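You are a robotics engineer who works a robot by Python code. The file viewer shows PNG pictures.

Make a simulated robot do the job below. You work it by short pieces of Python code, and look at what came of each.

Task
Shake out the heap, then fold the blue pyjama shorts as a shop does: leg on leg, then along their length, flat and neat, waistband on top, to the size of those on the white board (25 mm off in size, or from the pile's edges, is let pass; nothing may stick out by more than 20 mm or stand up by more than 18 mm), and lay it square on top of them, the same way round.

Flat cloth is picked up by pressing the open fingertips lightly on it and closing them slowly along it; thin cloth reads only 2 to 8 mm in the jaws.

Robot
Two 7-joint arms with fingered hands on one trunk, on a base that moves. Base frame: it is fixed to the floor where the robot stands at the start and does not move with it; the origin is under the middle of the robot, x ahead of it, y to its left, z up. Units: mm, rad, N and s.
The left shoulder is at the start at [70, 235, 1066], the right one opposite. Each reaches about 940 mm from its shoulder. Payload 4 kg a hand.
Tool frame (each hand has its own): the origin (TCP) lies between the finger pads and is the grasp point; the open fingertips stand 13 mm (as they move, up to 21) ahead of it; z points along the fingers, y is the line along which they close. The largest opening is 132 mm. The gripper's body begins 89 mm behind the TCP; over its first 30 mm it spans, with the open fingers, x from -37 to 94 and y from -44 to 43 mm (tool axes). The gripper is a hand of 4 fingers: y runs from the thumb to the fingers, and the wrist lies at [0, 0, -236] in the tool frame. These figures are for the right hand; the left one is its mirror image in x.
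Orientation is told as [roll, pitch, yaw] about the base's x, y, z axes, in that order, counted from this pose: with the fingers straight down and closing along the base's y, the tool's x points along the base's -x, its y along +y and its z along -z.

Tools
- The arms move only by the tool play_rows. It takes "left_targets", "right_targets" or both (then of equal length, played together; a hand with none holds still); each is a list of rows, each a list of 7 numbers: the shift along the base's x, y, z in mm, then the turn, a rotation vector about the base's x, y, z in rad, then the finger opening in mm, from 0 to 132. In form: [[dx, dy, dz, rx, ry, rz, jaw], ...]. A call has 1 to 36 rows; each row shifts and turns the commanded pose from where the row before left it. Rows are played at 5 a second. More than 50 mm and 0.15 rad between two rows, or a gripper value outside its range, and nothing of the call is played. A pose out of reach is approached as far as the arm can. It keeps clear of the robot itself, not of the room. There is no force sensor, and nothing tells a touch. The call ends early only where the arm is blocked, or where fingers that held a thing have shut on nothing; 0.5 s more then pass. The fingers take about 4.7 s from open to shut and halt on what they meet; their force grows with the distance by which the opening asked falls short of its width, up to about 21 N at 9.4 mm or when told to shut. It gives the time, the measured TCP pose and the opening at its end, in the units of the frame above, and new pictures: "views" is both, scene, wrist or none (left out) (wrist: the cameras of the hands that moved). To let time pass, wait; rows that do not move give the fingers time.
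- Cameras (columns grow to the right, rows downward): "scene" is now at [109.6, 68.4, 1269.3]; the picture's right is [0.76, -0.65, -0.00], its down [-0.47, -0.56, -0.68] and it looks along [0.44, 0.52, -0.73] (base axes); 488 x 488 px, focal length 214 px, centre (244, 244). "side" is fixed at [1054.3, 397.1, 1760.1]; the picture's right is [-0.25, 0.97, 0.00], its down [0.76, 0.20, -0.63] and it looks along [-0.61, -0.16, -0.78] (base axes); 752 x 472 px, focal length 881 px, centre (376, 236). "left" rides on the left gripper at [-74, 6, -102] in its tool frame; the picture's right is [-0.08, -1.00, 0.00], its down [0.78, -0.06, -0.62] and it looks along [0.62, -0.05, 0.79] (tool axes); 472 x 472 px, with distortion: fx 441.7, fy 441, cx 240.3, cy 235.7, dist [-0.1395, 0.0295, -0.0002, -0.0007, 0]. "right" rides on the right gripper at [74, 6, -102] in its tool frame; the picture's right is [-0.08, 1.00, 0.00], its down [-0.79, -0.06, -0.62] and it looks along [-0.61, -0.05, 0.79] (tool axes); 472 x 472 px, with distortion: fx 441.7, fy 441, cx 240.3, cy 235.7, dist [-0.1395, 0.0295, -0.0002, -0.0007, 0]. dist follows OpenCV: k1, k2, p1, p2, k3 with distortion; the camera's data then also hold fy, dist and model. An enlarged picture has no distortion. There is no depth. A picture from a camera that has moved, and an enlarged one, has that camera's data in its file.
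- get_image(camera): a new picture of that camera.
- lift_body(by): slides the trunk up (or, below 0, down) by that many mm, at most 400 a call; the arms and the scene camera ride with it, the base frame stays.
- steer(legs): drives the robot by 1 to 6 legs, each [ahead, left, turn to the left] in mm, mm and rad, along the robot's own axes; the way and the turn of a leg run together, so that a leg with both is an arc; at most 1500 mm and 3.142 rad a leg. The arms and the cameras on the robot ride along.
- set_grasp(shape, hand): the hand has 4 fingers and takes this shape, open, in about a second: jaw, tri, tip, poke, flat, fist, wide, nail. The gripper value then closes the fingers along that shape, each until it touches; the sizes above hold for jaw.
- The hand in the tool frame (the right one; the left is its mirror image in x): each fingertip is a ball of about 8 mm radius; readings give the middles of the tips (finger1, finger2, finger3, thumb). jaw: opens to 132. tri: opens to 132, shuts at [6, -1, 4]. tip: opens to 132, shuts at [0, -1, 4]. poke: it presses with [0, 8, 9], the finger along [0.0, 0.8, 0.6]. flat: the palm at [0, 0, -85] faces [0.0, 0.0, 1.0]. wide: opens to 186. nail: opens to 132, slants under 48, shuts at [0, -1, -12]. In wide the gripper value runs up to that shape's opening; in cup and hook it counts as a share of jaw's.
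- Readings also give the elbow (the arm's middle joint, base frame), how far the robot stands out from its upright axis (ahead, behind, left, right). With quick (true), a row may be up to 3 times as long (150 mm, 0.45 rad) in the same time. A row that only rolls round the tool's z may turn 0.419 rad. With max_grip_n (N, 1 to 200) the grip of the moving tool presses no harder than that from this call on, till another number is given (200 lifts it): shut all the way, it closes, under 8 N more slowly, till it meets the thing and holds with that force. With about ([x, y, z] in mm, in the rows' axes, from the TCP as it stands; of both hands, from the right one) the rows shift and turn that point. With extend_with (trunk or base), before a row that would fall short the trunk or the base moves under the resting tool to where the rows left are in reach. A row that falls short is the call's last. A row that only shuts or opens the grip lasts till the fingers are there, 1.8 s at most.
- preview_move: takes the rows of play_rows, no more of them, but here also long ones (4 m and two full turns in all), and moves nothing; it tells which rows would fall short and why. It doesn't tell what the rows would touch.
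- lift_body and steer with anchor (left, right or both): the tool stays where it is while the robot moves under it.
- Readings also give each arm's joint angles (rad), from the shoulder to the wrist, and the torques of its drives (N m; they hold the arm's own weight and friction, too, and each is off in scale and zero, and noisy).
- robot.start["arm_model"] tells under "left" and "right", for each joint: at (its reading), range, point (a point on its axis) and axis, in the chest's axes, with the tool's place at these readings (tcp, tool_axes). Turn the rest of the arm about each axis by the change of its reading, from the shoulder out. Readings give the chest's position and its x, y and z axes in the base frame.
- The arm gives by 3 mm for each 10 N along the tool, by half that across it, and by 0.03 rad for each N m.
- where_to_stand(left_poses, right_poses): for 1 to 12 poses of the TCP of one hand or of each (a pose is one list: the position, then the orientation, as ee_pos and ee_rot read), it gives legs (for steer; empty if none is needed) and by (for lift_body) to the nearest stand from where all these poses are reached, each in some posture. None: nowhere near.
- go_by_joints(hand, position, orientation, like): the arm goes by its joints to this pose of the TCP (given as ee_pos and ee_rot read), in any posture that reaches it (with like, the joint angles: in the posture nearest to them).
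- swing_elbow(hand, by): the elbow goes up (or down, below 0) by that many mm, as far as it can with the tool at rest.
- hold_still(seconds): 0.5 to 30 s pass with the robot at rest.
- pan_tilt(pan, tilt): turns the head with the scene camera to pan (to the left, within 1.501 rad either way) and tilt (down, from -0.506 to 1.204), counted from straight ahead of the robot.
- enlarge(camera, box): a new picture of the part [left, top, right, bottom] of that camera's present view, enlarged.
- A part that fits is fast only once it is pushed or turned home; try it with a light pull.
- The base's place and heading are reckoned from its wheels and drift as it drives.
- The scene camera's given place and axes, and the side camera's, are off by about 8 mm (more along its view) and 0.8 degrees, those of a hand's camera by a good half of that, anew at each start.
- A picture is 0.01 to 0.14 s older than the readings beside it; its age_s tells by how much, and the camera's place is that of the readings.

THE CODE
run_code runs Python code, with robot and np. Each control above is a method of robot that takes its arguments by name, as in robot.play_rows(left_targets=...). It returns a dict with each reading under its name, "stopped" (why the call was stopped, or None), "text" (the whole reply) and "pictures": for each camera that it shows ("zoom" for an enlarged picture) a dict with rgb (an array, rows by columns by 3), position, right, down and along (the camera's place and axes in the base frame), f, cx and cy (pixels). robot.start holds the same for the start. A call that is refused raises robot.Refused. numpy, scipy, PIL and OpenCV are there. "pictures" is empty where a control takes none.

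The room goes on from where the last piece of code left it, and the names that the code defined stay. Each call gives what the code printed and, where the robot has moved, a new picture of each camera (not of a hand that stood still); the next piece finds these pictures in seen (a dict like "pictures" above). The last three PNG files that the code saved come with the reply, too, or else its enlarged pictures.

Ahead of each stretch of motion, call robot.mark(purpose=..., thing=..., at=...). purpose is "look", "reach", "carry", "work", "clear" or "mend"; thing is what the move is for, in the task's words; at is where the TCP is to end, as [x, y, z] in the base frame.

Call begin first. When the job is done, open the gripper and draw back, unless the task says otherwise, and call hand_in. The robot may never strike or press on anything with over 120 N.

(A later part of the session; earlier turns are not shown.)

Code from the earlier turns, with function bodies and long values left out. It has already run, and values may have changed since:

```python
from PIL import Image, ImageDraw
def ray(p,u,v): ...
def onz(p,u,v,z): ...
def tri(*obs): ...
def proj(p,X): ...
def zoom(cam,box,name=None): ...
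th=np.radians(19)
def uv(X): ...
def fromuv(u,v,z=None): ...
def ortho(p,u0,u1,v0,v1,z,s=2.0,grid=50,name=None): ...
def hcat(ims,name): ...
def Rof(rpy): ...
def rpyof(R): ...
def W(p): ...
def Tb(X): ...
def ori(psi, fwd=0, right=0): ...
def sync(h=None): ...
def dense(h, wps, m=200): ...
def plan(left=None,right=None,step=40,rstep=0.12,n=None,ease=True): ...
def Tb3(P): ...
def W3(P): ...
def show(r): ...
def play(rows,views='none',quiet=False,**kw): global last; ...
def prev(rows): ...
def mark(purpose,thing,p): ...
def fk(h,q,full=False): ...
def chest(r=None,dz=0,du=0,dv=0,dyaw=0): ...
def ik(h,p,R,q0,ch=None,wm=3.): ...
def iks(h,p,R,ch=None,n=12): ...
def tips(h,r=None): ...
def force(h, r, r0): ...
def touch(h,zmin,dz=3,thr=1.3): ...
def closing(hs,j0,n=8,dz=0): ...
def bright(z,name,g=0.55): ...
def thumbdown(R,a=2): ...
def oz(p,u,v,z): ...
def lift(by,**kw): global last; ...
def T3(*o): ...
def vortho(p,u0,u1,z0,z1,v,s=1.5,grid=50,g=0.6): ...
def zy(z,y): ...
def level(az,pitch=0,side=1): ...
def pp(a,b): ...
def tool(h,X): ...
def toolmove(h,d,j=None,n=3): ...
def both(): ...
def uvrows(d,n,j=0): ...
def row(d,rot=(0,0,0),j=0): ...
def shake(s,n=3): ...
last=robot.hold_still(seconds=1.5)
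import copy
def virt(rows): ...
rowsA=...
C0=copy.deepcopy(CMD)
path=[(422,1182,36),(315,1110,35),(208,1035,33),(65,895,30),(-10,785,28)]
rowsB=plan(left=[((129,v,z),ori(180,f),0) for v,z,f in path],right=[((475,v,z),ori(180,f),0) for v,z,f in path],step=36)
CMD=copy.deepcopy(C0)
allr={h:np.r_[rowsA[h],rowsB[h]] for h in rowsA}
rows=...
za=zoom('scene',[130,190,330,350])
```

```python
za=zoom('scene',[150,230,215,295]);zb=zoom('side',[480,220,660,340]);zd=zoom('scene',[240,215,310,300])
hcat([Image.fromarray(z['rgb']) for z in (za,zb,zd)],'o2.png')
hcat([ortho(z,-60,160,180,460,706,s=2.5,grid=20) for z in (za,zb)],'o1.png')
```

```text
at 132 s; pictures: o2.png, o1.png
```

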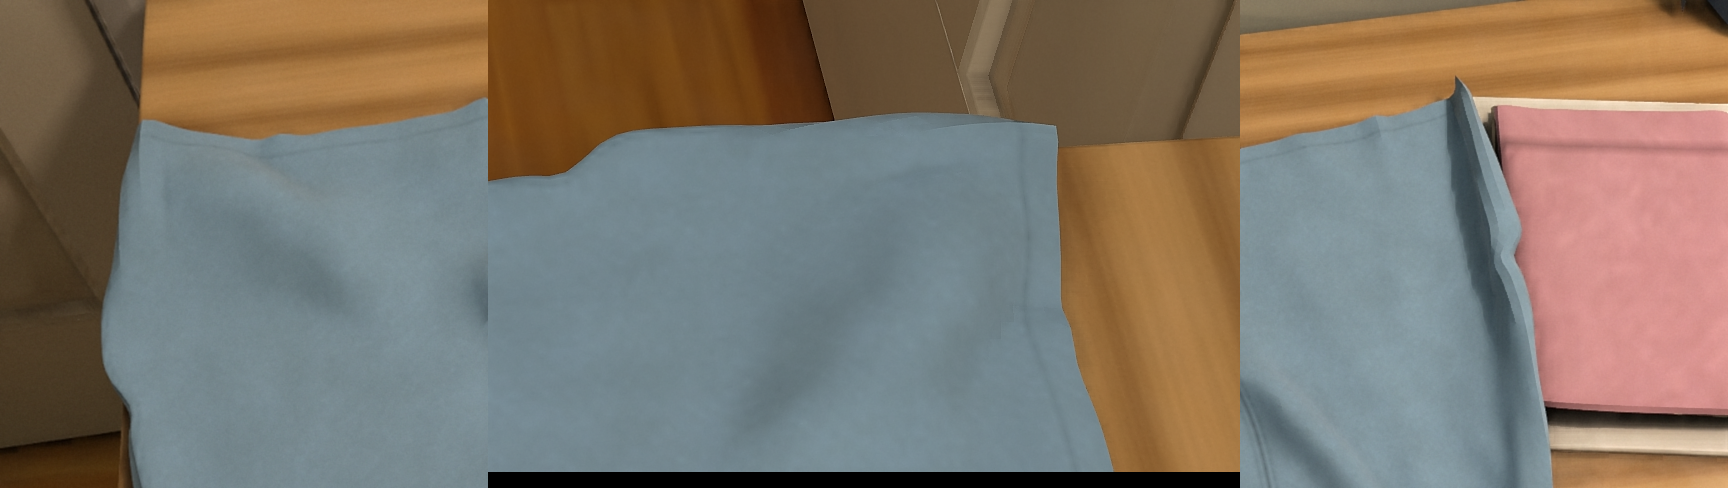

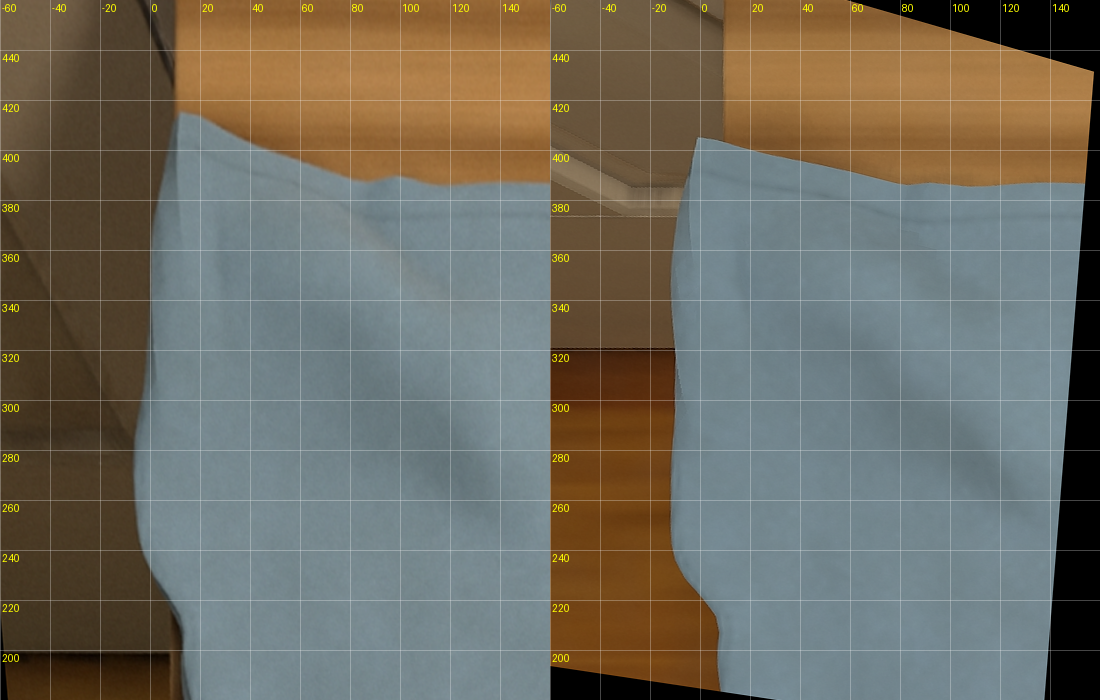

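```python
c0=Tb(last['chest position']);h0=np.degrees(last['robot x, y, heading'][2]-th)
def chs(u,v,hd,z):
    c=Tb(last['chest position']);h=np.degrees(last['robot x, y, heading'][2]-th)
    return chest(dz=z-c[2],du=u-c[0],dv=v-c[1],dyaw=hd-h)
def skel(h,q,ch):
    c,Rc=ch;P,R,pts=fk(h,q,True);return Tb3(np.array([pts[1],pts[3],pts[4],pts[5],P])@Rc.T+c)
def clear(a,b):
    A_=np.concatenate([np.linspace(a[i],a[i+1],10) for i in range(4)]);B_=np.concatenate([np.linspace(b[i],b[i+1],10) for i in range(4)])
    return np.linalg.norm(A_[:,None]-B_[None],axis=2).min()
def evalpair(st,L,R,ql,qr):
    ch=chs(*st);a=ik('left',*L,ql,ch);b=ik('right',*R,qr,ch);sa=skel('left',a[0],ch);sb=skel('right',b[0],ch)
    hd=np.radians(st[2]);f=np.array([np.cos(hd),np.sin(hd)]);w=sa[3][:2]-st[:2]
    print(st,'L',a[0].round(2),round(a[1],1),'R',b[0].round(2),round(b[1],1),'clear',round(clear(sa,sb)),'Lwrist ahead/left',round(w@f),round(w@[-f[1],f[0]]),'elbL',sa[1].round())
    return a[0],b[0]
ql=np.array(last['left_joint angles']);qr=np.array([1.5,0.1,-2,0.8,-1,0.2,-1.9])
for st in [(60,-335,105,1150),(100,-335,110,1150),(20,-335,100,1150),(140,-335,115,1150)]:
    st=np.array(st,float)
    a,b=evalpair(st,((126,-48,716),ori(180,5,15)),((20,372,716),ori(270)),ql,qr)
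    a,b=evalpair(st,((10,-48,760),ori(165,5,15)),((-100,372,770),ori(270,0,-15)),a,b)
    a,b=evalpair(st,((100,-48,860),ori(120,5,15)),((70,372,930),ori(270,0,0)),a,b)
    st2=st+[200,0,0,0]
    a,b=evalpair(st2,((300,-48,800),ori(70,5,10)),((380,372,850),ori(270,0,0)),a,b)
    a,b=evalpair(st2,((325,-48,720),ori(45,10,5)),((440,372,725),ori(270,0,-20)),a,b)
    print()
```

```text
[  60. -335.  105. 1150.] L [ 1.43 -0.08 -1.92  2.01 -1.07 -0.41  0.18] 0.0 R [ 1.53 -0.04 -2.41  0.56 -1.01  0.65 -2.07] 0.2 clear 184 Lwrist ahead/left 256 -74 elbL [-215.   12. 1091.]
[  60. -335.  105. 1150.] L [ 1.59  0.28 -1.94  2.31 -1.02 -0.35 -0.16] 0.0 R [ 1.59 -0.11 -2.35  0.53 -0.8   0.77 -1.88] 0.2 clear 255 Lwrist ahead/left 286 38 elbL [-334.  -15. 1147.]
[  60. -335.  105. 1150.] L [ 1.93 -0.01 -1.78  2.26 -0.98 -0.05 -0.59] 0.0 R [ 2.02  0.14 -2.41  0.97 -1.16  0.79 -2.08] 0.1 clear 232 Lwrist ahead/left 263 -49 elbL [-233.   -4. 1266.]
[ 260. -335.  105. 1150.] L [ 1.8  -0.12 -1.88  2.17 -1.04 -0.14 -1.49] 0.0 R [ 1.9   0.45 -2.28  1.14 -1.17  0.5  -2.2 ] 0.0 clear 250 Lwrist ahead/left 258 -68 elbL [   2.   12. 1220.]
[ 260. -335.  105. 1150.] L [ 1.56 -0.31 -1.98  1.96 -1.19 -0.35 -1.93] 0.1 R [ 1.54  0.76 -2.03  1.05 -0.93  0.49 -2.47] 0.0 clear 235 Lwrist ahead/left 226 -107 elbL [  65.   15. 1135.]

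[ 100. -335.  110. 1150.] L [ 1.43 -0.02 -1.92  2.05 -1.06 -0.4   0.06] 0.0 R [ 1.53  0.01 -2.34  0.58 -1.05  0.59 -2.05] 0.1 clear 209 Lwrist ahead/left 262 -58 elbL [-223.  -17. 1091.]
[ 100. -335.  110. 1150.] L [ 1.58  0.35 -1.93  2.3  -1.02 -0.31 -0.32] 0.0 R [ 1.58 -0.06 -2.32  0.53 -0.83  0.73 -1.87] 0.2 clear 278 Lwrist ahead/left 302 51 elbL [-342.  -65. 1143.]
[ 100. -335.  110. 1150.] L [ 1.91  0.05 -1.79  2.29 -0.97 -0.04 -0.72] 0.0 R [ 2.03  0.2  -2.39  1.02 -1.18  0.75 -2.02] 0.1 clear 258 Lwrist ahead/left 271 -34 elbL [-242.  -36. 1262.]
[ 300. -335.  110. 1150.] L [ 1.8  -0.07 -1.89  2.2  -1.03 -0.14 -1.61] 0.0 R [ 1.92  0.53 -2.26  1.22 -1.19  0.45 -2.12] 0.0 clear 273 Lwrist ahead/left 264 -53 elbL [  -6.  -15. 1220.]
[ 300. -335.  110. 1150.] L [ 1.57 -0.26 -1.99  2.02 -1.16 -0.37 -2.03] 0.1 R [ 1.52  0.87 -1.94  1.17 -0.95  0.39 -2.41] 0.0 clear 255 Lwrist ahead/left 230 -89 elbL [  57.   -2. 1137.]

[  20. -335.  100. 1150.] L [ 1.42 -0.13 -1.91  1.96 -1.09 -0.42  0.27] 0.0 R [ 1.53 -0.11 -2.52  0.53 -0.93  0.74 -2.06] 0.2 clear 160 Lwrist ahead/left 255 -91 elbL [-206.   35. 1090.]
[  20. -335.  100. 1150.] L [ 1.61  0.2  -1.95  2.3  -1.03 -0.38  0.  ] 0.0 R [ 1.59 -0.16 -2.42  0.52 -0.74  0.83 -1.88] 0.2 clear 228 Lwrist ahead/left 275 24 elbL [-320.   26. 1152.]
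[  20. -335.  100. 1150.] L [ 1.94 -0.06 -1.78  2.22 -0.99 -0.06 -0.49] 0.0 R [ 2.    0.07 -2.45  0.91 -1.14  0.84 -2.14] 0.1 clear 203 Lwrist ahead/left 259 -65 elbL [-224.   20. 1269.]
[ 220. -335.  100. 1150.] L [ 1.81 -0.17 -1.87  2.12 -1.05 -0.14 -1.4 ] 0.0 R [ 1.88  0.37 -2.31  1.04 -1.16  0.56 -2.29] 0.0 clear 224 Lwrist ahead/left 256 -85 elbL [  10.   32. 1220.]
[ 220. -335.  100. 1150.] L [ 1.55 -0.35 -1.96  1.9  -1.21 -0.33 -1.86] 0.1 R [ 1.56  0.63 -2.13  0.91 -0.89  0.62 -2.52] 0.0 clear 213 Lwrist ahead/left 228 -126 elbL [  71.   27. 1133.]

[ 140. -335.  115. 1150.] L [ 1.43  0.03 -1.92  2.06 -1.04 -0.37 -0.06] 0.0 R [ 1.53  0.07 -2.29  0.6  -1.08  0.55 -2.02] 0.1 clear 232 Lwrist ahead/left 273 -45 elbL [-228.  -53. 1092.]
[ 140. -335.  115. 1150.] L [ 1.57  0.41 -1.92  2.26 -1.02 -0.25 -0.49] 0.0 R [ 1.58 -0.03 -2.31  0.52 -0.84  0.72 -1.83] 0.2 clear 298 Lwrist ahead/left 322 60 elbL [-338. -117. 1141.]
[ 140. -335.  115. 1150.] L [ 1.9   0.11 -1.8   2.3  -0.97 -0.01 -0.86] 0.0 R [ 2.04  0.25 -2.38  1.05 -1.19  0.72 -1.96] 0.1 clear 282 Lwrist ahead/left 284 -21 elbL [-247.  -74. 1257.]
[ 340. -335.  115. 1150.] L [ 1.8  -0.01 -1.9   2.21 -1.02 -0.13 -1.74] 0.0 R [ 1.93  0.59 -2.25  1.27 -1.2   0.42 -2.05] 0.0 clear 297 Lwrist ahead/left 276 -39 elbL [ -12.  -49. 1218.]
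[ 340. -335.  115. 1150.] L [ 1.57 -0.2  -2.    2.06 -1.13 -0.38 -2.14] 0.0 R [ 1.48  0.97 -1.87  1.27 -0.96  0.31 -2.35] 0.0 clear 274 Lwrist ahead/left 238 -72 elbL [  49.  -27. 1138.]
at 132 s; pictures: none, as the robot has not moved
```

```python
mark('clear','blue shorts: let go of the right waistband corner',(457,251,1005))
play({'right':np.array([[0,0,0,0,0,0,j] for j in (8,15,22,28)])},quiet=True)
rows=plan(right=[((476,-80,765),ori(180,20),34),((476,-40,860),ori(200,10),40),((457,251,1005),ori(246),50)],left=[(None,ori(180,19,3),0),(None,ori(180,14,7),0),(None,ori(180,5,15),0)],step=40)
prev(rows);play(rows)
za=zoom('scene',[130,190,330,350]);ortho(za,-100,700,-120,560,706,s=1.2).save('o1.png')
```

```text
15 rows: every row is in reach
left fingertips at the last pose, as now bent (base frame): [[418.0, 158.0, 711.0], [447.0, 149.0, 708.0], [461.0, 172.0, 721.0], [440.0, 161.0, 717.0]]
right fingertips at the last pose, as now bent (base frame): [[682.0, 572.0, 1001.0], [680.0, 549.0, 1001.0], [678.0, 526.0, 1000.0], [635.0, 553.0, 1002.0]]
t 138.6 stopped None ["left joints allow a turn about the tool's z of: [2.443, -5.585]", "right joints allow a turn about the tool's z of: [4.887, -1.396]"]
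left [125.3 -48.3 716.3] err [-0.7 -0.3  0.3] rerr 0.007 w 0.0 q [ 1.    0.74 -2.15  1.88 -0.38 -0.56 -0.76] elb [-188.  -59. 1194.]
   tips [[-23.4, -3.6, 0.3], [-0.2, 15.4, 8.4], [22.5, -3.1, 1.2], [0.2, 0.1, -1.5]] tq [12.4, 2.11, 5.36, 5.1, 0.42, 0.12, -0.09]
right [ 457.3  250.2 1005.9] err [ 0.3 -0.8  0.9] rerr 0.007 w 49.0 q [ 1.76  0.44 -2.03  1.36 -1.23  0.25 -1.82] elb [ 621.   28. 1404.]
   tips [[23.3, 32.0, 5.4], [0.9, 32.2, 5.2], [-23.1, 32.3, 5.1], [0.1, -34.5, 3.9]] tq [23.25, -0.5, 7.43, -0.66, -0.16, -0.04, 0.04]
chest [ 256.3 -353.8 1356. ] hd 89.3
at 139 s; pictures: scene, right, left, side, o1.png
```

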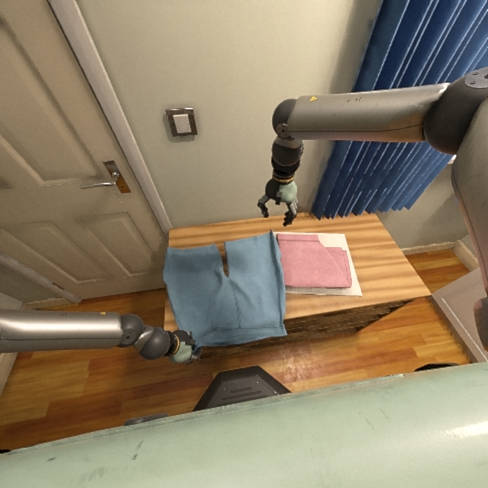

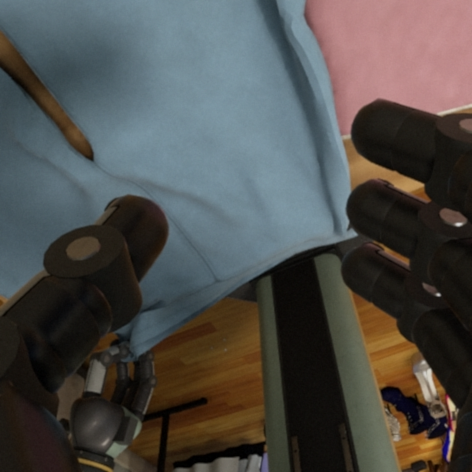

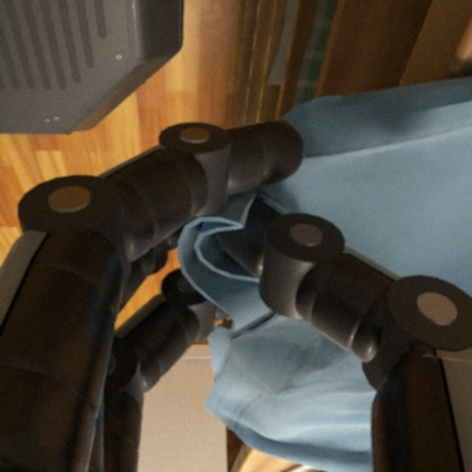

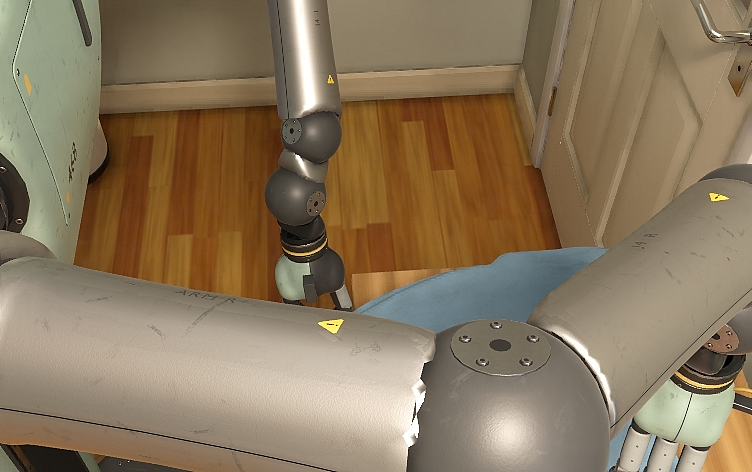

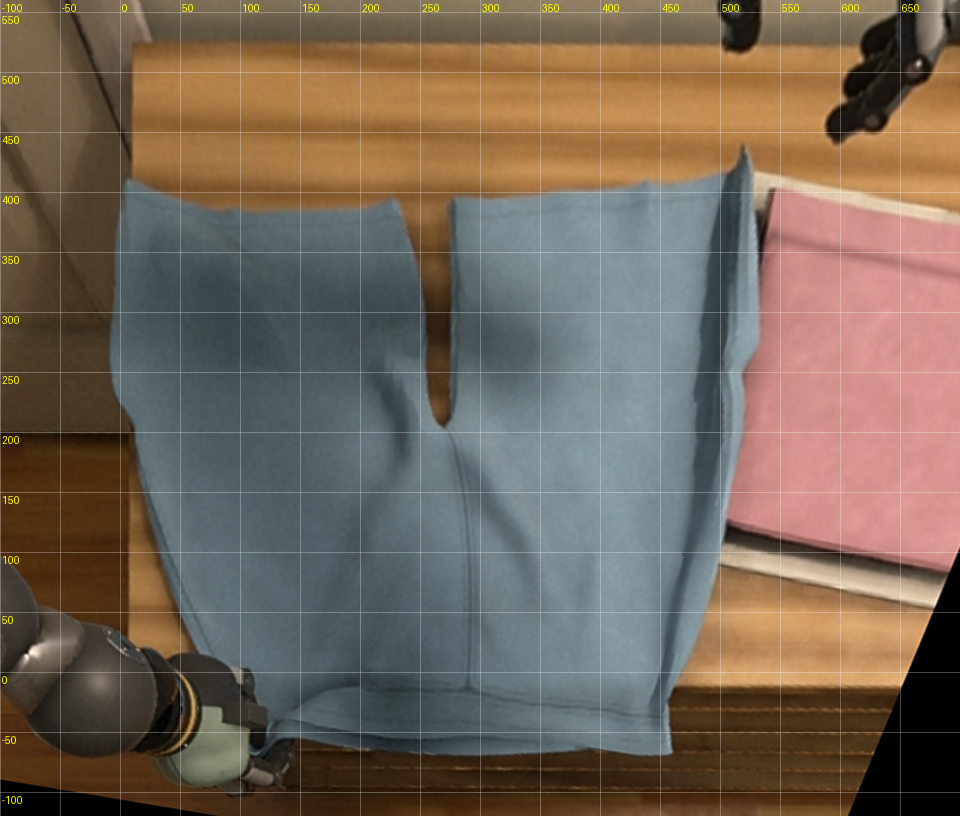

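```python
def twist(u,v,hd):
    x,y,a=last['robot x, y, heading'];T=fromuv(u,v)-[x,y];t=np.radians(hd)+th-a
    d=np.array([np.cos(a)*T[0]+np.sin(a)*T[1],-np.sin(a)*T[0]+np.cos(a)*T[1]])
    if abs(t)>1e-4: d=np.linalg.solve(np.array([[np.sin(t),-(1-np.cos(t))],[1-np.cos(t),np.sin(t)]])/t,d)
    return [float(d[0]),float(d[1]),float(t)]
def drive(u,v,hd,anchor=None):
    global last
    leg=twist(u,v,hd);print('leg',np.round(leg,3))
    last=robot.steer(legs=[leg],**({'anchor':anchor} if anchor else {}))
    for h in('left','right'):
        if anchor not in(h,'both'): sync(h)
    show(last);print('base',uv(last['robot x, y, heading']))
mark('reach','blue shorts: left hem corner',(20,372,720))
drive(120,-335,113,'left')
last=robot.lift_body(by=-200,anchor='left');sync('right');show(last)
```

```text
leg [ 50.655 129.77    0.413]
t 142.7 stopped None []
left [125.1 -48.2 716.8] err [-0.9 -0.2  0.8] rerr 0.01 w 0.0 q [ 0.91  0.05 -2.02  1.54 -0.74 -0.58 -0.66] elb [-219. -111. 1133.]
   tips [[-23.4, -3.6, 0.3], [-0.2, 15.4, 8.4], [22.5, -3.1, 1.2], [0.2, 0.1, -1.5]] tq [13.18, -4.4, 7.11, 5.5, 0.49, 0.0, -0.05]
right [  59.5  304.2 1005.5] err [0. 0. 0.] rerr 0.0 w 49.0 q [ 1.76  0.44 -2.03  1.37 -1.23  0.24 -1.81] elb [ 298.  168. 1404.]
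   tips [[23.3, 32.0, 5.4], [0.9, 32.2, 5.2], [-23.1, 32.3, 5.1], [0.1, -34.5, 3.9]] tq [22.47, -0.48, 7.48, -0.98, -0.02, 0.02, 0.03]
chest [ 119.7 -328.3 1356.8] hd 112.7
base [ 121. -336.]
t 146.3 stopped None []
left [125.3 -48.4 717.1] err [-0.7 -0.4  1.1] rerr 0.01 w 0.0 q [ 1.19  0.05 -1.74  2.02 -1.3  -0.5  -0.07] elb [-236.  -58. 1025.]
   tips [[-23.4, -3.6, 0.3], [-0.2, 15.4, 8.4], [22.5, -3.1, 1.2], [0.2, 0.1, -1.5]] tq [14.76, -2.48, 8.14, 3.63, 0.57, -0.13, -0.1]
right [ 59.4 303.9 806.1] err [0. 0. 0.] rerr 0.0 w 49.0 q [ 1.75  0.44 -2.02  1.36 -1.24  0.24 -1.82] elb [ 298.  168. 1203.]
   tips [[23.3, 32.0, 5.4], [0.9, 32.2, 5.2], [-23.1, 32.3, 5.1], [0.1, -34.5, 3.9]] tq [22.88, -0.98, 7.22, -1.24, 0.05, -0.06, -0.03]
chest [ 119.6 -329.2 1157.9] hd 112.7
at 146 s; pictures: scene, right, side
```

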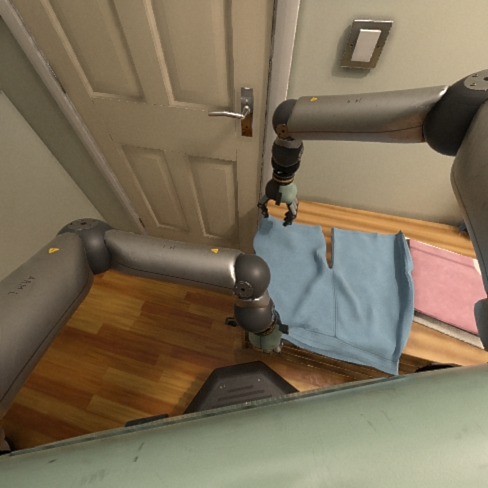

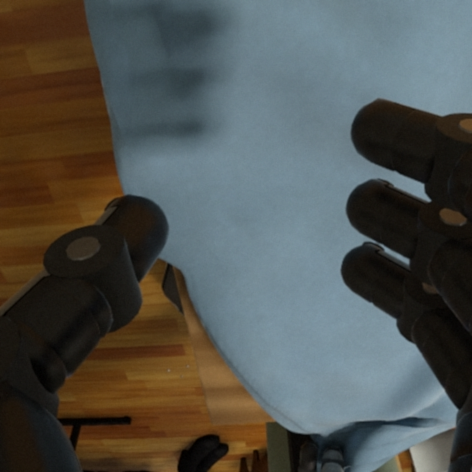

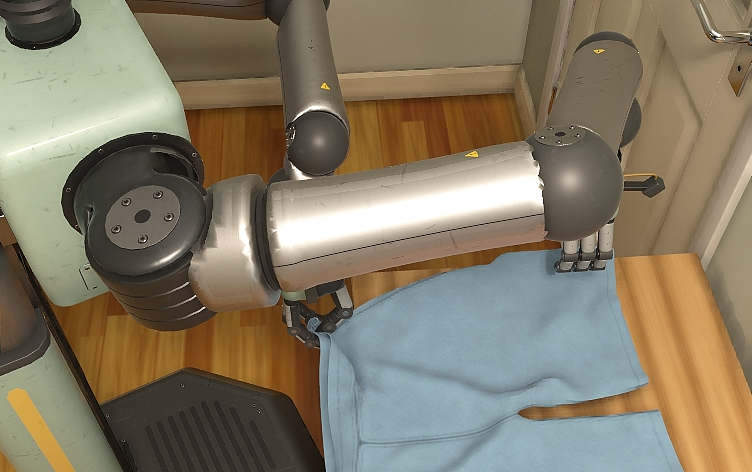

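```python
rows=plan(right=[((14,372,775),ori(270),46)],step=25)
prev(rows);play(rows,views='both')
pr=last['pictures']['right']
za=zoom('scene',[235,185,315,265]);zb=zoom('side',[540,200,680,300])
hcat([Image.fromarray((255*(z['rgb']/255.)**0.7).astype(np.uint8)) for z in (pr,za,zb)],'o2.png')
```

```text
6 rows: every row is in reach
right fingertips at the last pose, as now bent (base frame): [[221.0, 554.0, 770.0], [229.0, 533.0, 770.0], [236.0, 510.0, 770.0], [166.0, 511.0, 771.0]]
t 148.0 stopped None ["right joints allow a turn about the tool's z of: [5.411, -1.222]"]
left [125.  -48.4 716.7] err [-1.  -0.4  0.7] rerr 0.01 w 0.0 q [ 1.19  0.05 -1.74  2.02 -1.3  -0.5  -0.07] elb [-236.  -58. 1025.]
   tips [[-23.4, -3.6, 0.3], [-0.2, 15.4, 8.4], [22.5, -3.1, 1.2], [0.2, 0.1, -1.5]] tq [14.73, -2.87, 8.61, 4.09, 0.5, -0.05, -0.14]
right [ 13.  372.9 774.2] err [-1.   0.9 -0.8] rerr 0.002 w 46.1 q [ 1.63  0.13 -2.16  0.74 -1.19  0.46 -2.06] elb [ 194.  151. 1162.]
   tips [[23.3, 32.0, 5.4], [0.6, 30.9, 4.5], [-23.0, 30.2, 5.3], [-0.1, -31.9, 4.0]] tq [25.69, -0.27, 4.47, -2.38, 0.03, 0.09, 0.0]
chest [ 119.3 -329.  1157.8] hd 112.7
at 148 s; pictures: scene, right, side, o2.png
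```

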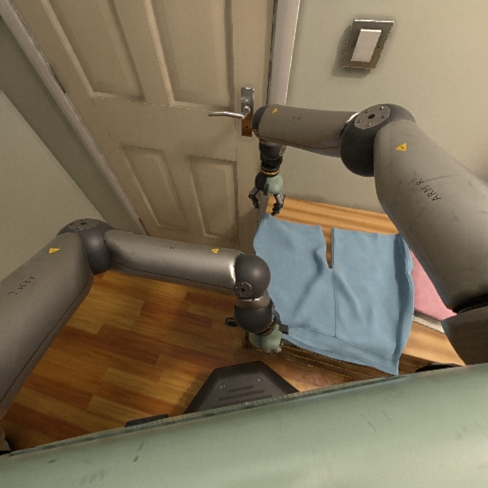

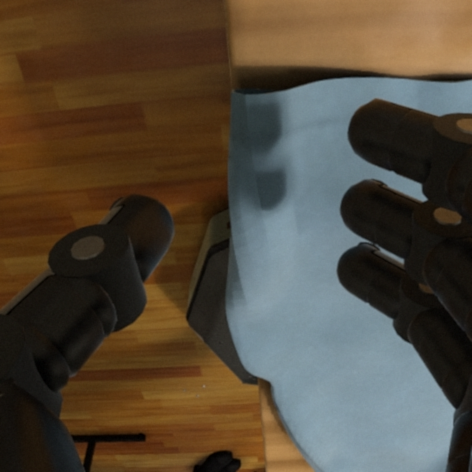

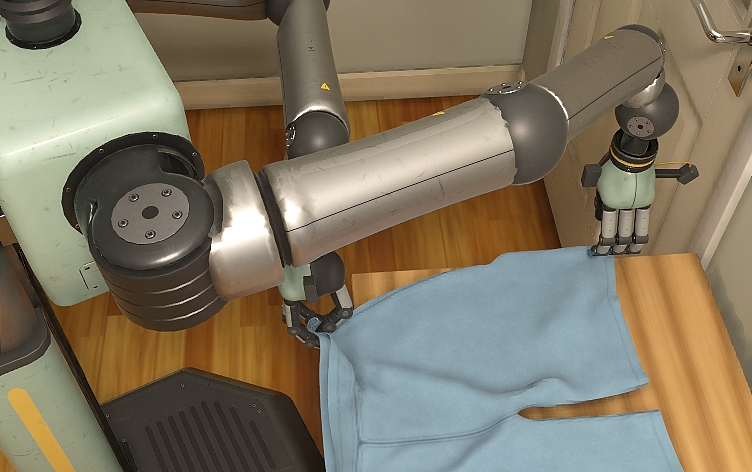

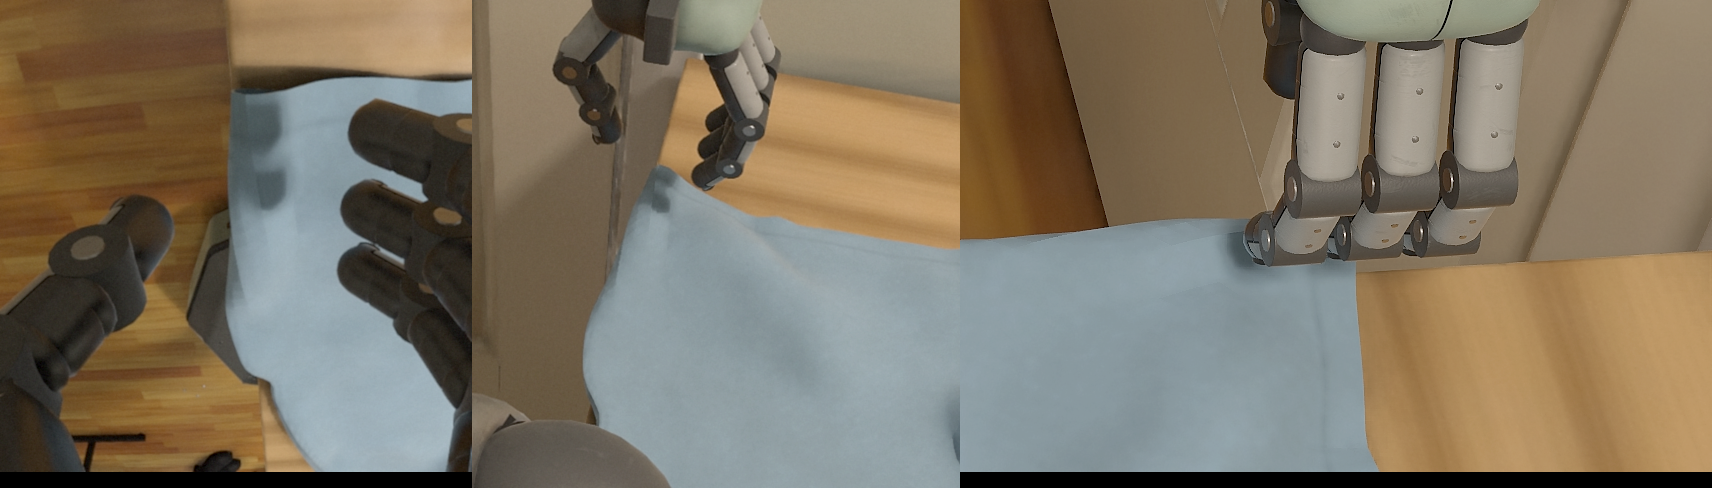

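```python
zc=zoom('right',[200,30,400,170]);bright(zc,'z1.png',0.45)
print(T3((pr,232,92),(za,659-472,167)), T3((pr,330,79),(za,755-472,217)))
print('table edge',[Tb(onz(pr,a,b,703)).round(1) for a,b in[(228,5),(231,60),(262,410),(265,460)]])
print('cloth edge z725',[Tb(onz(pr,a,b,725)).round(1) for a,b in[(232,92),(229,170),(228,250),(227,320),(270,92),(330,79),(400,78)]])
print('hem z707',[Tb(onz(pr,a,b,707)).round(1) for a,b in[(236,68),(330,79),(400,78),(460,82)]])
```

```text
(array([ 14., 395., 729.]), [2.1, 2.1]) (array([ 67., 389., 701.]), [16.7, 16.7])
table edge [array([ 12.4, 418.4, 703. ]), array([ 11.6, 398.1, 703. ]), array([ 11.3, 144.6, 703. ]), array([ 10. ,  57.3, 703. ])]
cloth edge z725 [array([ 11.9, 393.1, 725. ]), array([  7.9, 361.8, 725. ]), array([  3.5, 321.1, 725. ]), array([ -1.6, 274.1, 725. ]), array([ 25.2, 392. , 725. ]), array([ 46.3, 395.3, 725. ]), array([ 71.1, 394.4, 725. ])]
hem z707 [array([ 13.4, 396. , 707. ]), array([ 49.5, 389.2, 707. ]), array([ 77.3, 388.1, 707. ]), array([102.4, 385.6, 707. ])]
at 148 s; pictures: z1.png
```

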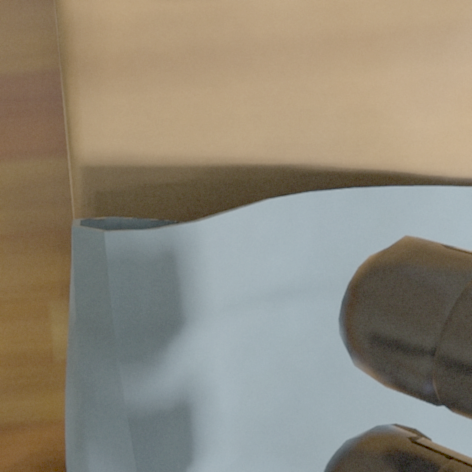

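```python
rows=plan(right=[((16,375,750),ori(270,12,18),44),((26,377,727),ori(270,20,28),42)],step=15,rstep=0.1)
r_=prev(rows);play(rows,views='wrist')
print(Tb3(tips('right')).round())
pr=last['pictures']['right']
za=zoom('scene',[235,185,295,245])
hcat([Image.fromarray((255*(z['rgb']/255.)**0.6).astype(np.uint8)) for z in (pr,za)],'o2.png')
```

```text
8 rows: every row is in reach
right fingertips at the last pose, as now bent (base frame): [[225.0, 561.0, 745.0], [235.0, 542.0, 737.0], [246.0, 522.0, 730.0], [181.0, 523.0, 708.0]]
t 150.8 stopped None ["right joints allow a turn about the tool's z of: [5.061, -0.873]"]
left [124.3 -48.5 716.6] err [-1.7 -0.5  0.6] rerr 0.009 w 0.0 q [ 1.19  0.05 -1.73  2.02 -1.3  -0.5  -0.07] elb [-236.  -58. 1025.]
   tips [[-23.4, -3.6, 0.3], [-0.2, 15.4, 8.4], [22.5, -3.1, 1.2], [0.2, 0.1, -1.5]] tq [15.07, -3.46, 8.42, 3.71, 0.43, -0.08, -0.13]
right [ 24.7 376.7 726.6] err [-1.3 -0.3 -0.4] rerr 0.005 w 43.0 q [ 1.36 -0.31 -2.56  0.27 -1.35  0.28 -2.09] elb [  76.   64. 1065.]
   tips [[23.1, 29.7, 4.5], [-0.1, 29.3, 5.3], [-22.5, 29.7, 6.0], [0.2, -30.6, 4.6]] tq [24.25, -1.53, 0.11, -4.51, -0.5, -0.35, 0.03]
chest [ 118.3 -329.8 1157.2] hd 112.7
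[[ 49. 400. 744.]
 [ 53. 378. 736.]
 [ 57. 358. 729.]
 [ -0. 379. 708.]]
at 151 s; pictures: scene, right, side, o2.png
```

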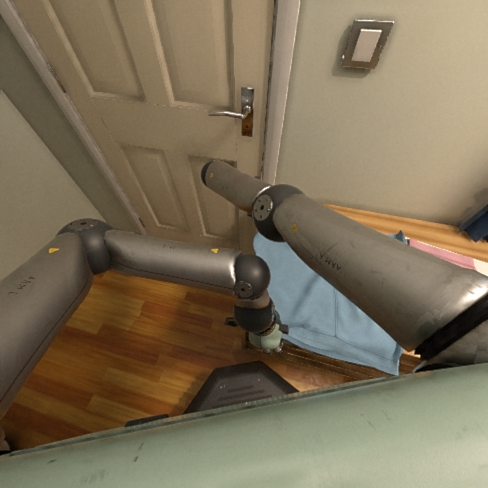

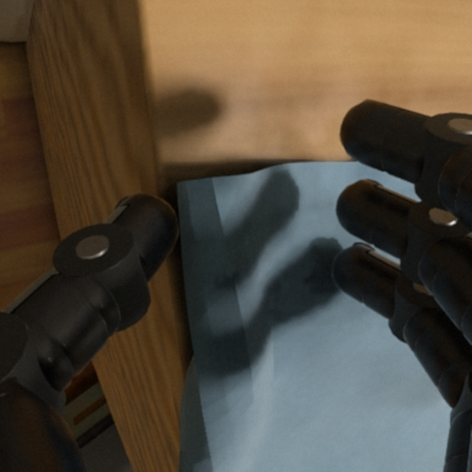

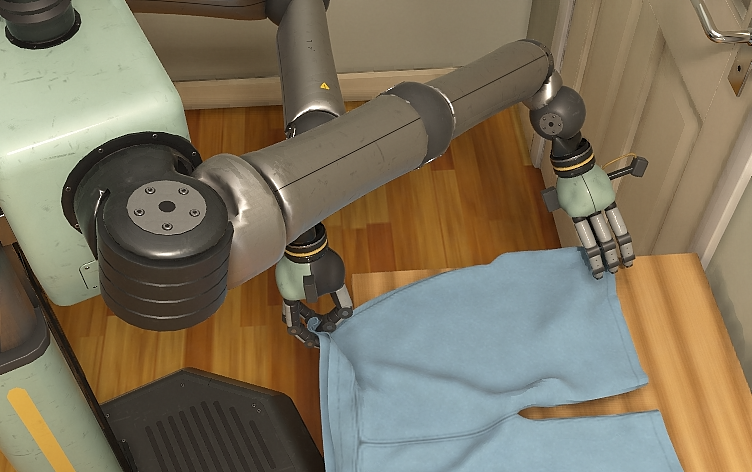

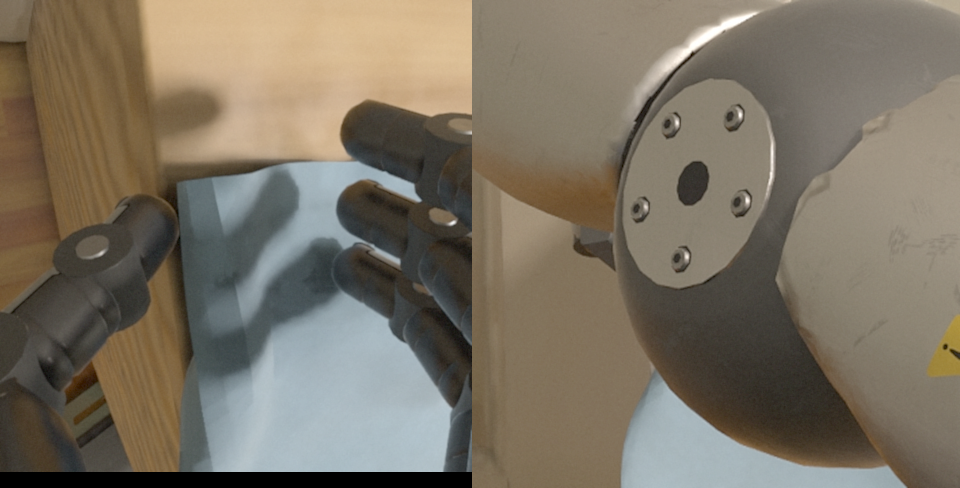

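```python
for a,b in [((73,220),(177,183)),((104,230),(213,178))]:
    X,e=tri((zc,*a),(pr,*b));print(Tb(X).round(1),e,tool('right',X))
print('table edge',[Tb(onz(pr,a,b,703)).round(1) for a,b in[(138,5),(152,120),(160,165)]])
```

```text
[ 11.6 388.9 713.8] [1.0, 1.0] [ 10. -18.   9.]
[ 16.9 391.8 728.5] [1.4, 1.4] [16. -6.  0.]
table edge [array([  9.7, 439.6, 703. ]), array([  9.9, 406.3, 703. ]), array([ 10.7, 392.4, 703. ])]
at 151 s; pictures: none, as the robot has not moved
```

```python
R=[row((1,-3,0),j=40),row((1,-2,0),j=35)]+[row((0.3,0,-0.4),j=j) for j in (29,23,17,11,5,0)]+[row((0,0,0))]
play({'right':np.array(R)},views='wrist')
bright(zoom('right',[140,110,380,350]),'z1.png',0.5)
```

```text
t 153.4 stopped None ["right joints allow a turn about the tool's z of: [1.396, -1.047]"]
left [124.  -48.5 716.5] err [-2.  -0.5  0.5] rerr 0.009 w 0.0 q [ 1.19  0.05 -1.73  2.03 -1.3  -0.5  -0.07] elb [-236.  -58. 1024.]
   tips [[-23.4, -3.6, 0.3], [-0.2, 15.4, 8.4], [22.5, -3.1, 1.2], [0.2, 0.1, -1.5]] tq [15.04, -3.23, 8.61, 3.74, 0.4, -0.03, -0.06]
right [ 24.  372.  725.4] err [-5.8  0.   0.8] rerr 0.008 w 28.6 q [ 1.41 -0.24 -2.38  0.4  -1.37  0.1  -2.06] elb [  88.   82. 1083.]
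   tips [[22.6, 20.6, 5.1], [0.9, 17.4, 3.7], [-22.8, 18.4, 3.7], [-0.7, -25.3, 3.8]] tq [22.37, 3.25, -0.6, -3.16, -2.63, -0.71, -0.06]
chest [ 117.9 -329.4 1156.9] hd 112.7
at 153 s; pictures: scene, right, side, z1.png
```

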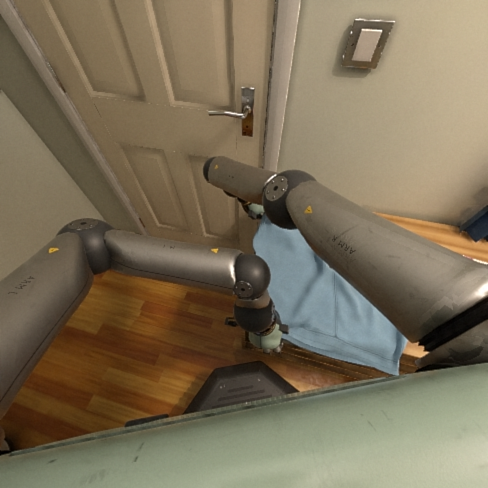

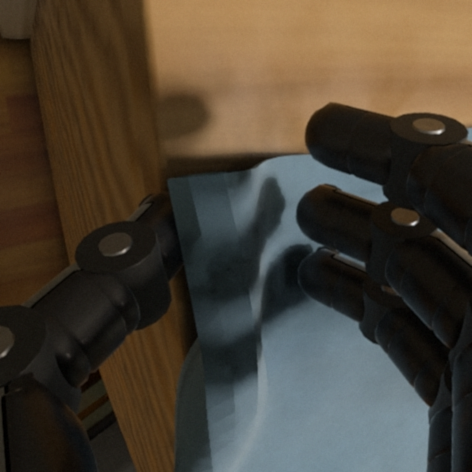

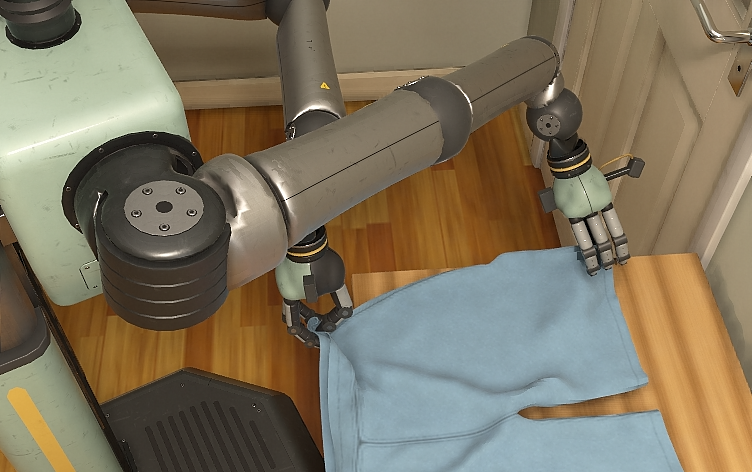

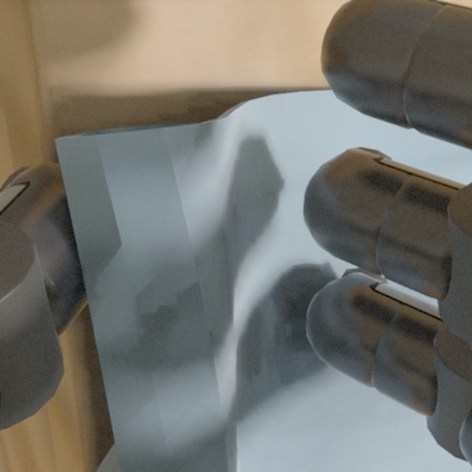

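```python
play({'right':np.array([row((-3,0,1),j=30),row((0,0,4.5),j=30)])},views='wrist')
print(Tb3(tips('right')).round())
bright(zoom('right',[140,110,380,350]),'z1.png',0.5)
```

```text
t 155.0 stopped None ["right joints allow a turn about the tool's z of: [1.396, -1.047]"]
left [124.6 -48.4 716.5] err [-1.4 -0.4  0.5] rerr 0.009 w 0.0 q [ 1.2   0.05 -1.73  2.03 -1.3  -0.5  -0.07] elb [-236.  -58. 1024.]
   tips [[-23.4, -3.6, 0.3], [-0.2, 15.4, 8.4], [22.5, -3.1, 1.2], [0.2, 0.1, -1.5]] tq [14.99, -2.77, 8.5, 4.12, 0.4, -0.06, -0.09]
right [ 26.4 371.2 730.6] err [-0.4 -0.8  0.5] rerr 0.005 w 29.5 q [ 1.42 -0.22 -2.31  0.41 -1.4   0.04 -2.09] elb [  92.   85. 1086.]
   tips [[23.2, 23.4, 4.9], [-0.7, 23.5, 5.3], [-22.7, 23.0, 4.4], [-0.7, -25.3, 3.8]] tq [23.86, -2.08, 1.2, -3.34, -0.62, -0.37, -0.05]
chest [ 118.9 -329.5 1156.5] hd 112.7
[[ 46. 395. 745.]
 [ 50. 372. 737.]
 [ 52. 351. 731.]
 [  6. 372. 715.]]
at 155 s; pictures: scene, right, side, z1.png
```

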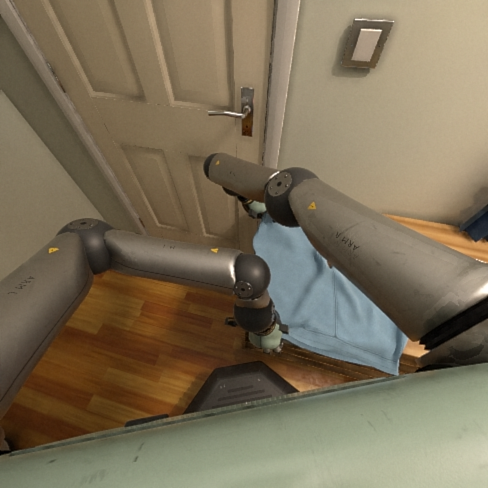

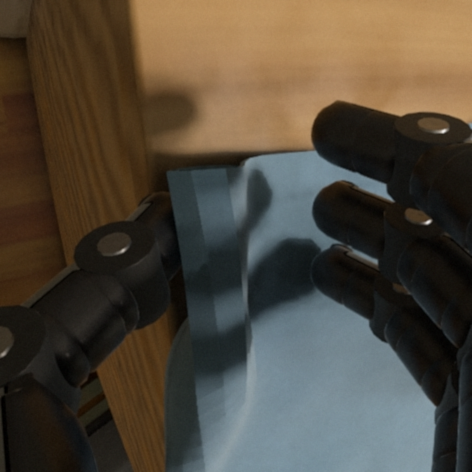

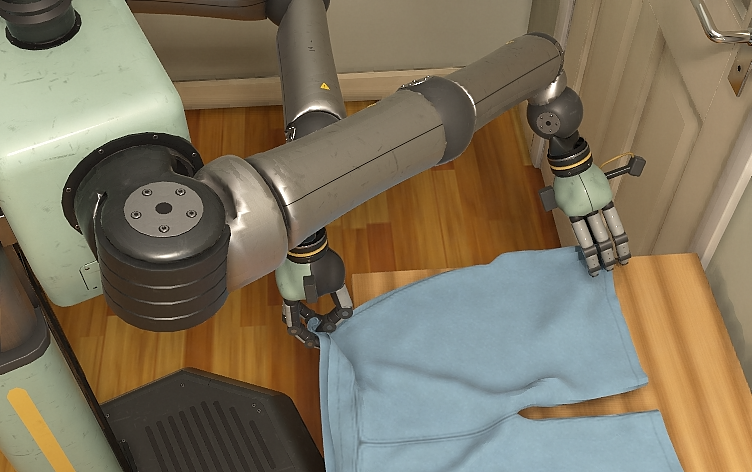

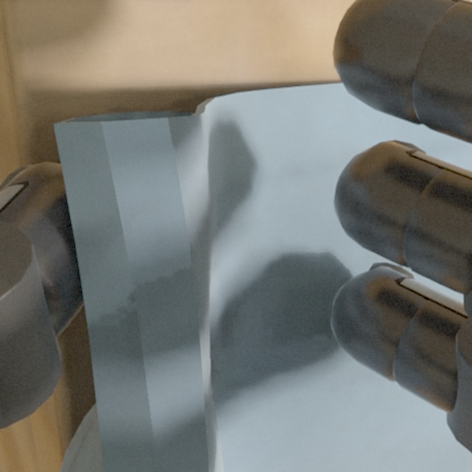

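```python
play({'right':np.array([row((0.5,0,-1),j=24),row((0,0,-1.5),j=18),row((0,0,-1),j=12),row((0,0,0),j=6),row((0,0,0)),row((0,0,0))])},views='wrist')
bright(zoom('right',[140,110,380,350]),'z1.png',0.5)
```

```text
t 157.2 stopped None ["right joints allow a turn about the tool's z of: [1.571, -1.047]"]
left [124.5 -48.5 716.5] err [-1.5 -0.5  0.5] rerr 0.009 w 0.0 q [ 1.2   0.05 -1.73  2.03 -1.3  -0.5  -0.07] elb [-236.  -58. 1024.]
   tips [[-23.4, -3.6, 0.3], [-0.2, 15.4, 8.4], [22.5, -3.1, 1.2], [0.2, 0.1, -1.5]] tq [15.07, -3.02, 8.34, 3.87, 0.46, -0.05, -0.07]
right [ 27.4 370.8 726.8] err [ 0.1 -1.2  0.2] rerr 0.003 w 2.9 q [ 1.41 -0.22 -2.31  0.4  -1.39  0.04 -2.09] elb [  91.   84. 1083.]
   tips [[23.1, -1.4, 0.1], [0.1, 12.1, 6.2], [-22.6, 0.7, 1.8], [0.3, -4.3, -0.3]] tq [24.36, -1.91, 0.94, -3.53, -0.52, -0.43, 0.06]
chest [ 118.9 -329.7 1156.5] hd 112.7
at 157 s; pictures: scene, right, side, z1.png
```

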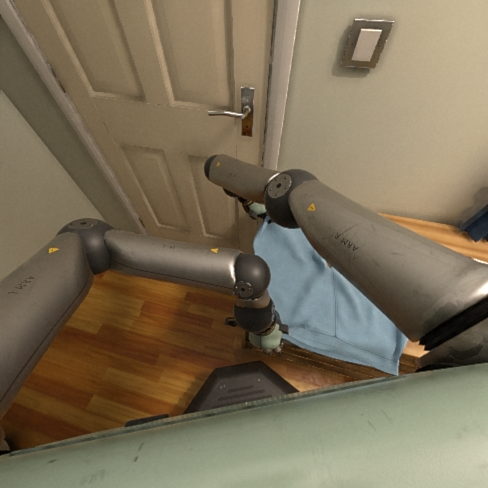

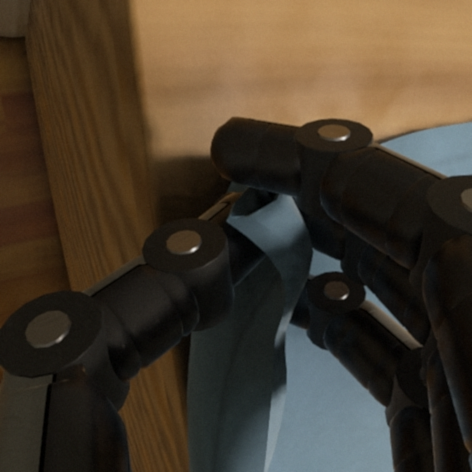

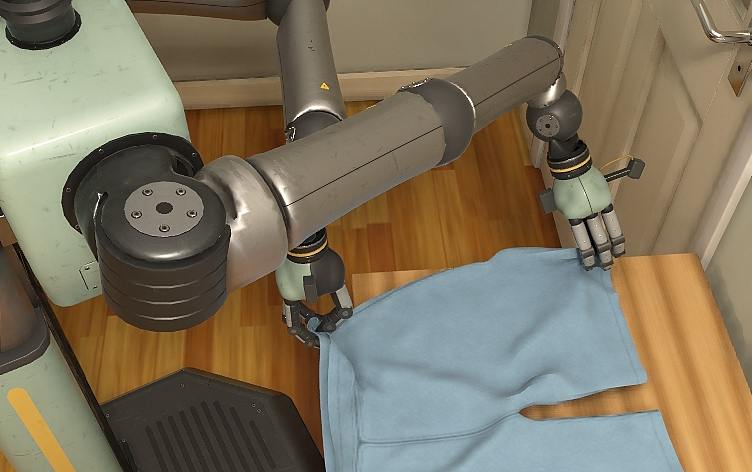

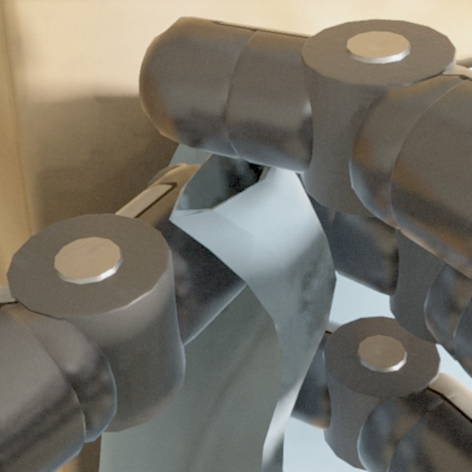

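```python
mark('work','blue shorts: fold leg on leg',(440,372,735))
rows=plan(left=[((70,-48,728),ori(176,5,14),0),((5,-48,738),ori(170,5,12),0)],right=[((-32,371,737),ori(270,20,8),0),((-100,370,742),ori(270,18,-12),0)],step=18,rstep=0.08)
prev(rows);play(rows,views='both')
def top(box=(215,170,450,400),name='o1.png',u0=-150,u1=650,v0=-120,v1=500,s=1.4,z=707):
    global za
    za=zoom('scene',box);ortho(za,u0,u1,v0,v1,z,s=s).save(name)
top((190,170,440,400))
```

```text
11 rows: every row is in reach
left fingertips at the last pose, as now bent (base frame): [[301.0, 122.0, 735.0], [328.0, 109.0, 729.0], [346.0, 129.0, 742.0], [324.0, 122.0, 739.0]]
right fingertips at the last pose, as now bent (base frame): [[83.0, 503.0, 749.0], [100.0, 488.0, 734.0], [97.0, 462.0, 733.0], [87.0, 482.0, 743.0]]
t 160.7 stopped None ["left joints allow a turn about the tool's z of: [2.793, -3.316]", "right joints allow a turn about the tool's z of: [6.283, -1.571]"]
left [  3.  -48.2 738.5] err [-2.  -0.2  0.5] rerr 0.013 w 0.0 q [ 1.41  0.35 -1.83  2.23 -1.18 -0.38 -0.33] elb [-337.  -92. 1096.]
   tips [[-24.0, -3.9, 0.5], [-0.2, 15.4, 8.4], [22.5, -3.1, 1.2], [0.2, 0.1, -1.5]] tq [15.75, -1.01, 8.1, 3.32, 0.44, 0.09, -0.08]
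right [-100.8  369.5  742. ] err [-0.8 -0.5 -0. ] rerr 0.007 w 0.0 q [ 1.47  0.19 -1.83  0.99 -0.98 -0.17 -1.9 ] elb [ 209.  153. 1116.]
   tips [[23.1, -6.6, 0.6], [-0.4, 13.9, 8.0], [-22.6, 0.1, 2.9], [-0.2, -2.2, 1.2]] tq [25.32, -1.13, 6.82, -0.22, 0.86, -0.22, -0.03]
chest [ 118.6 -329.1 1157.7] hd 112.7
at 161 s; pictures: scene, right, left, side, o1.png
```

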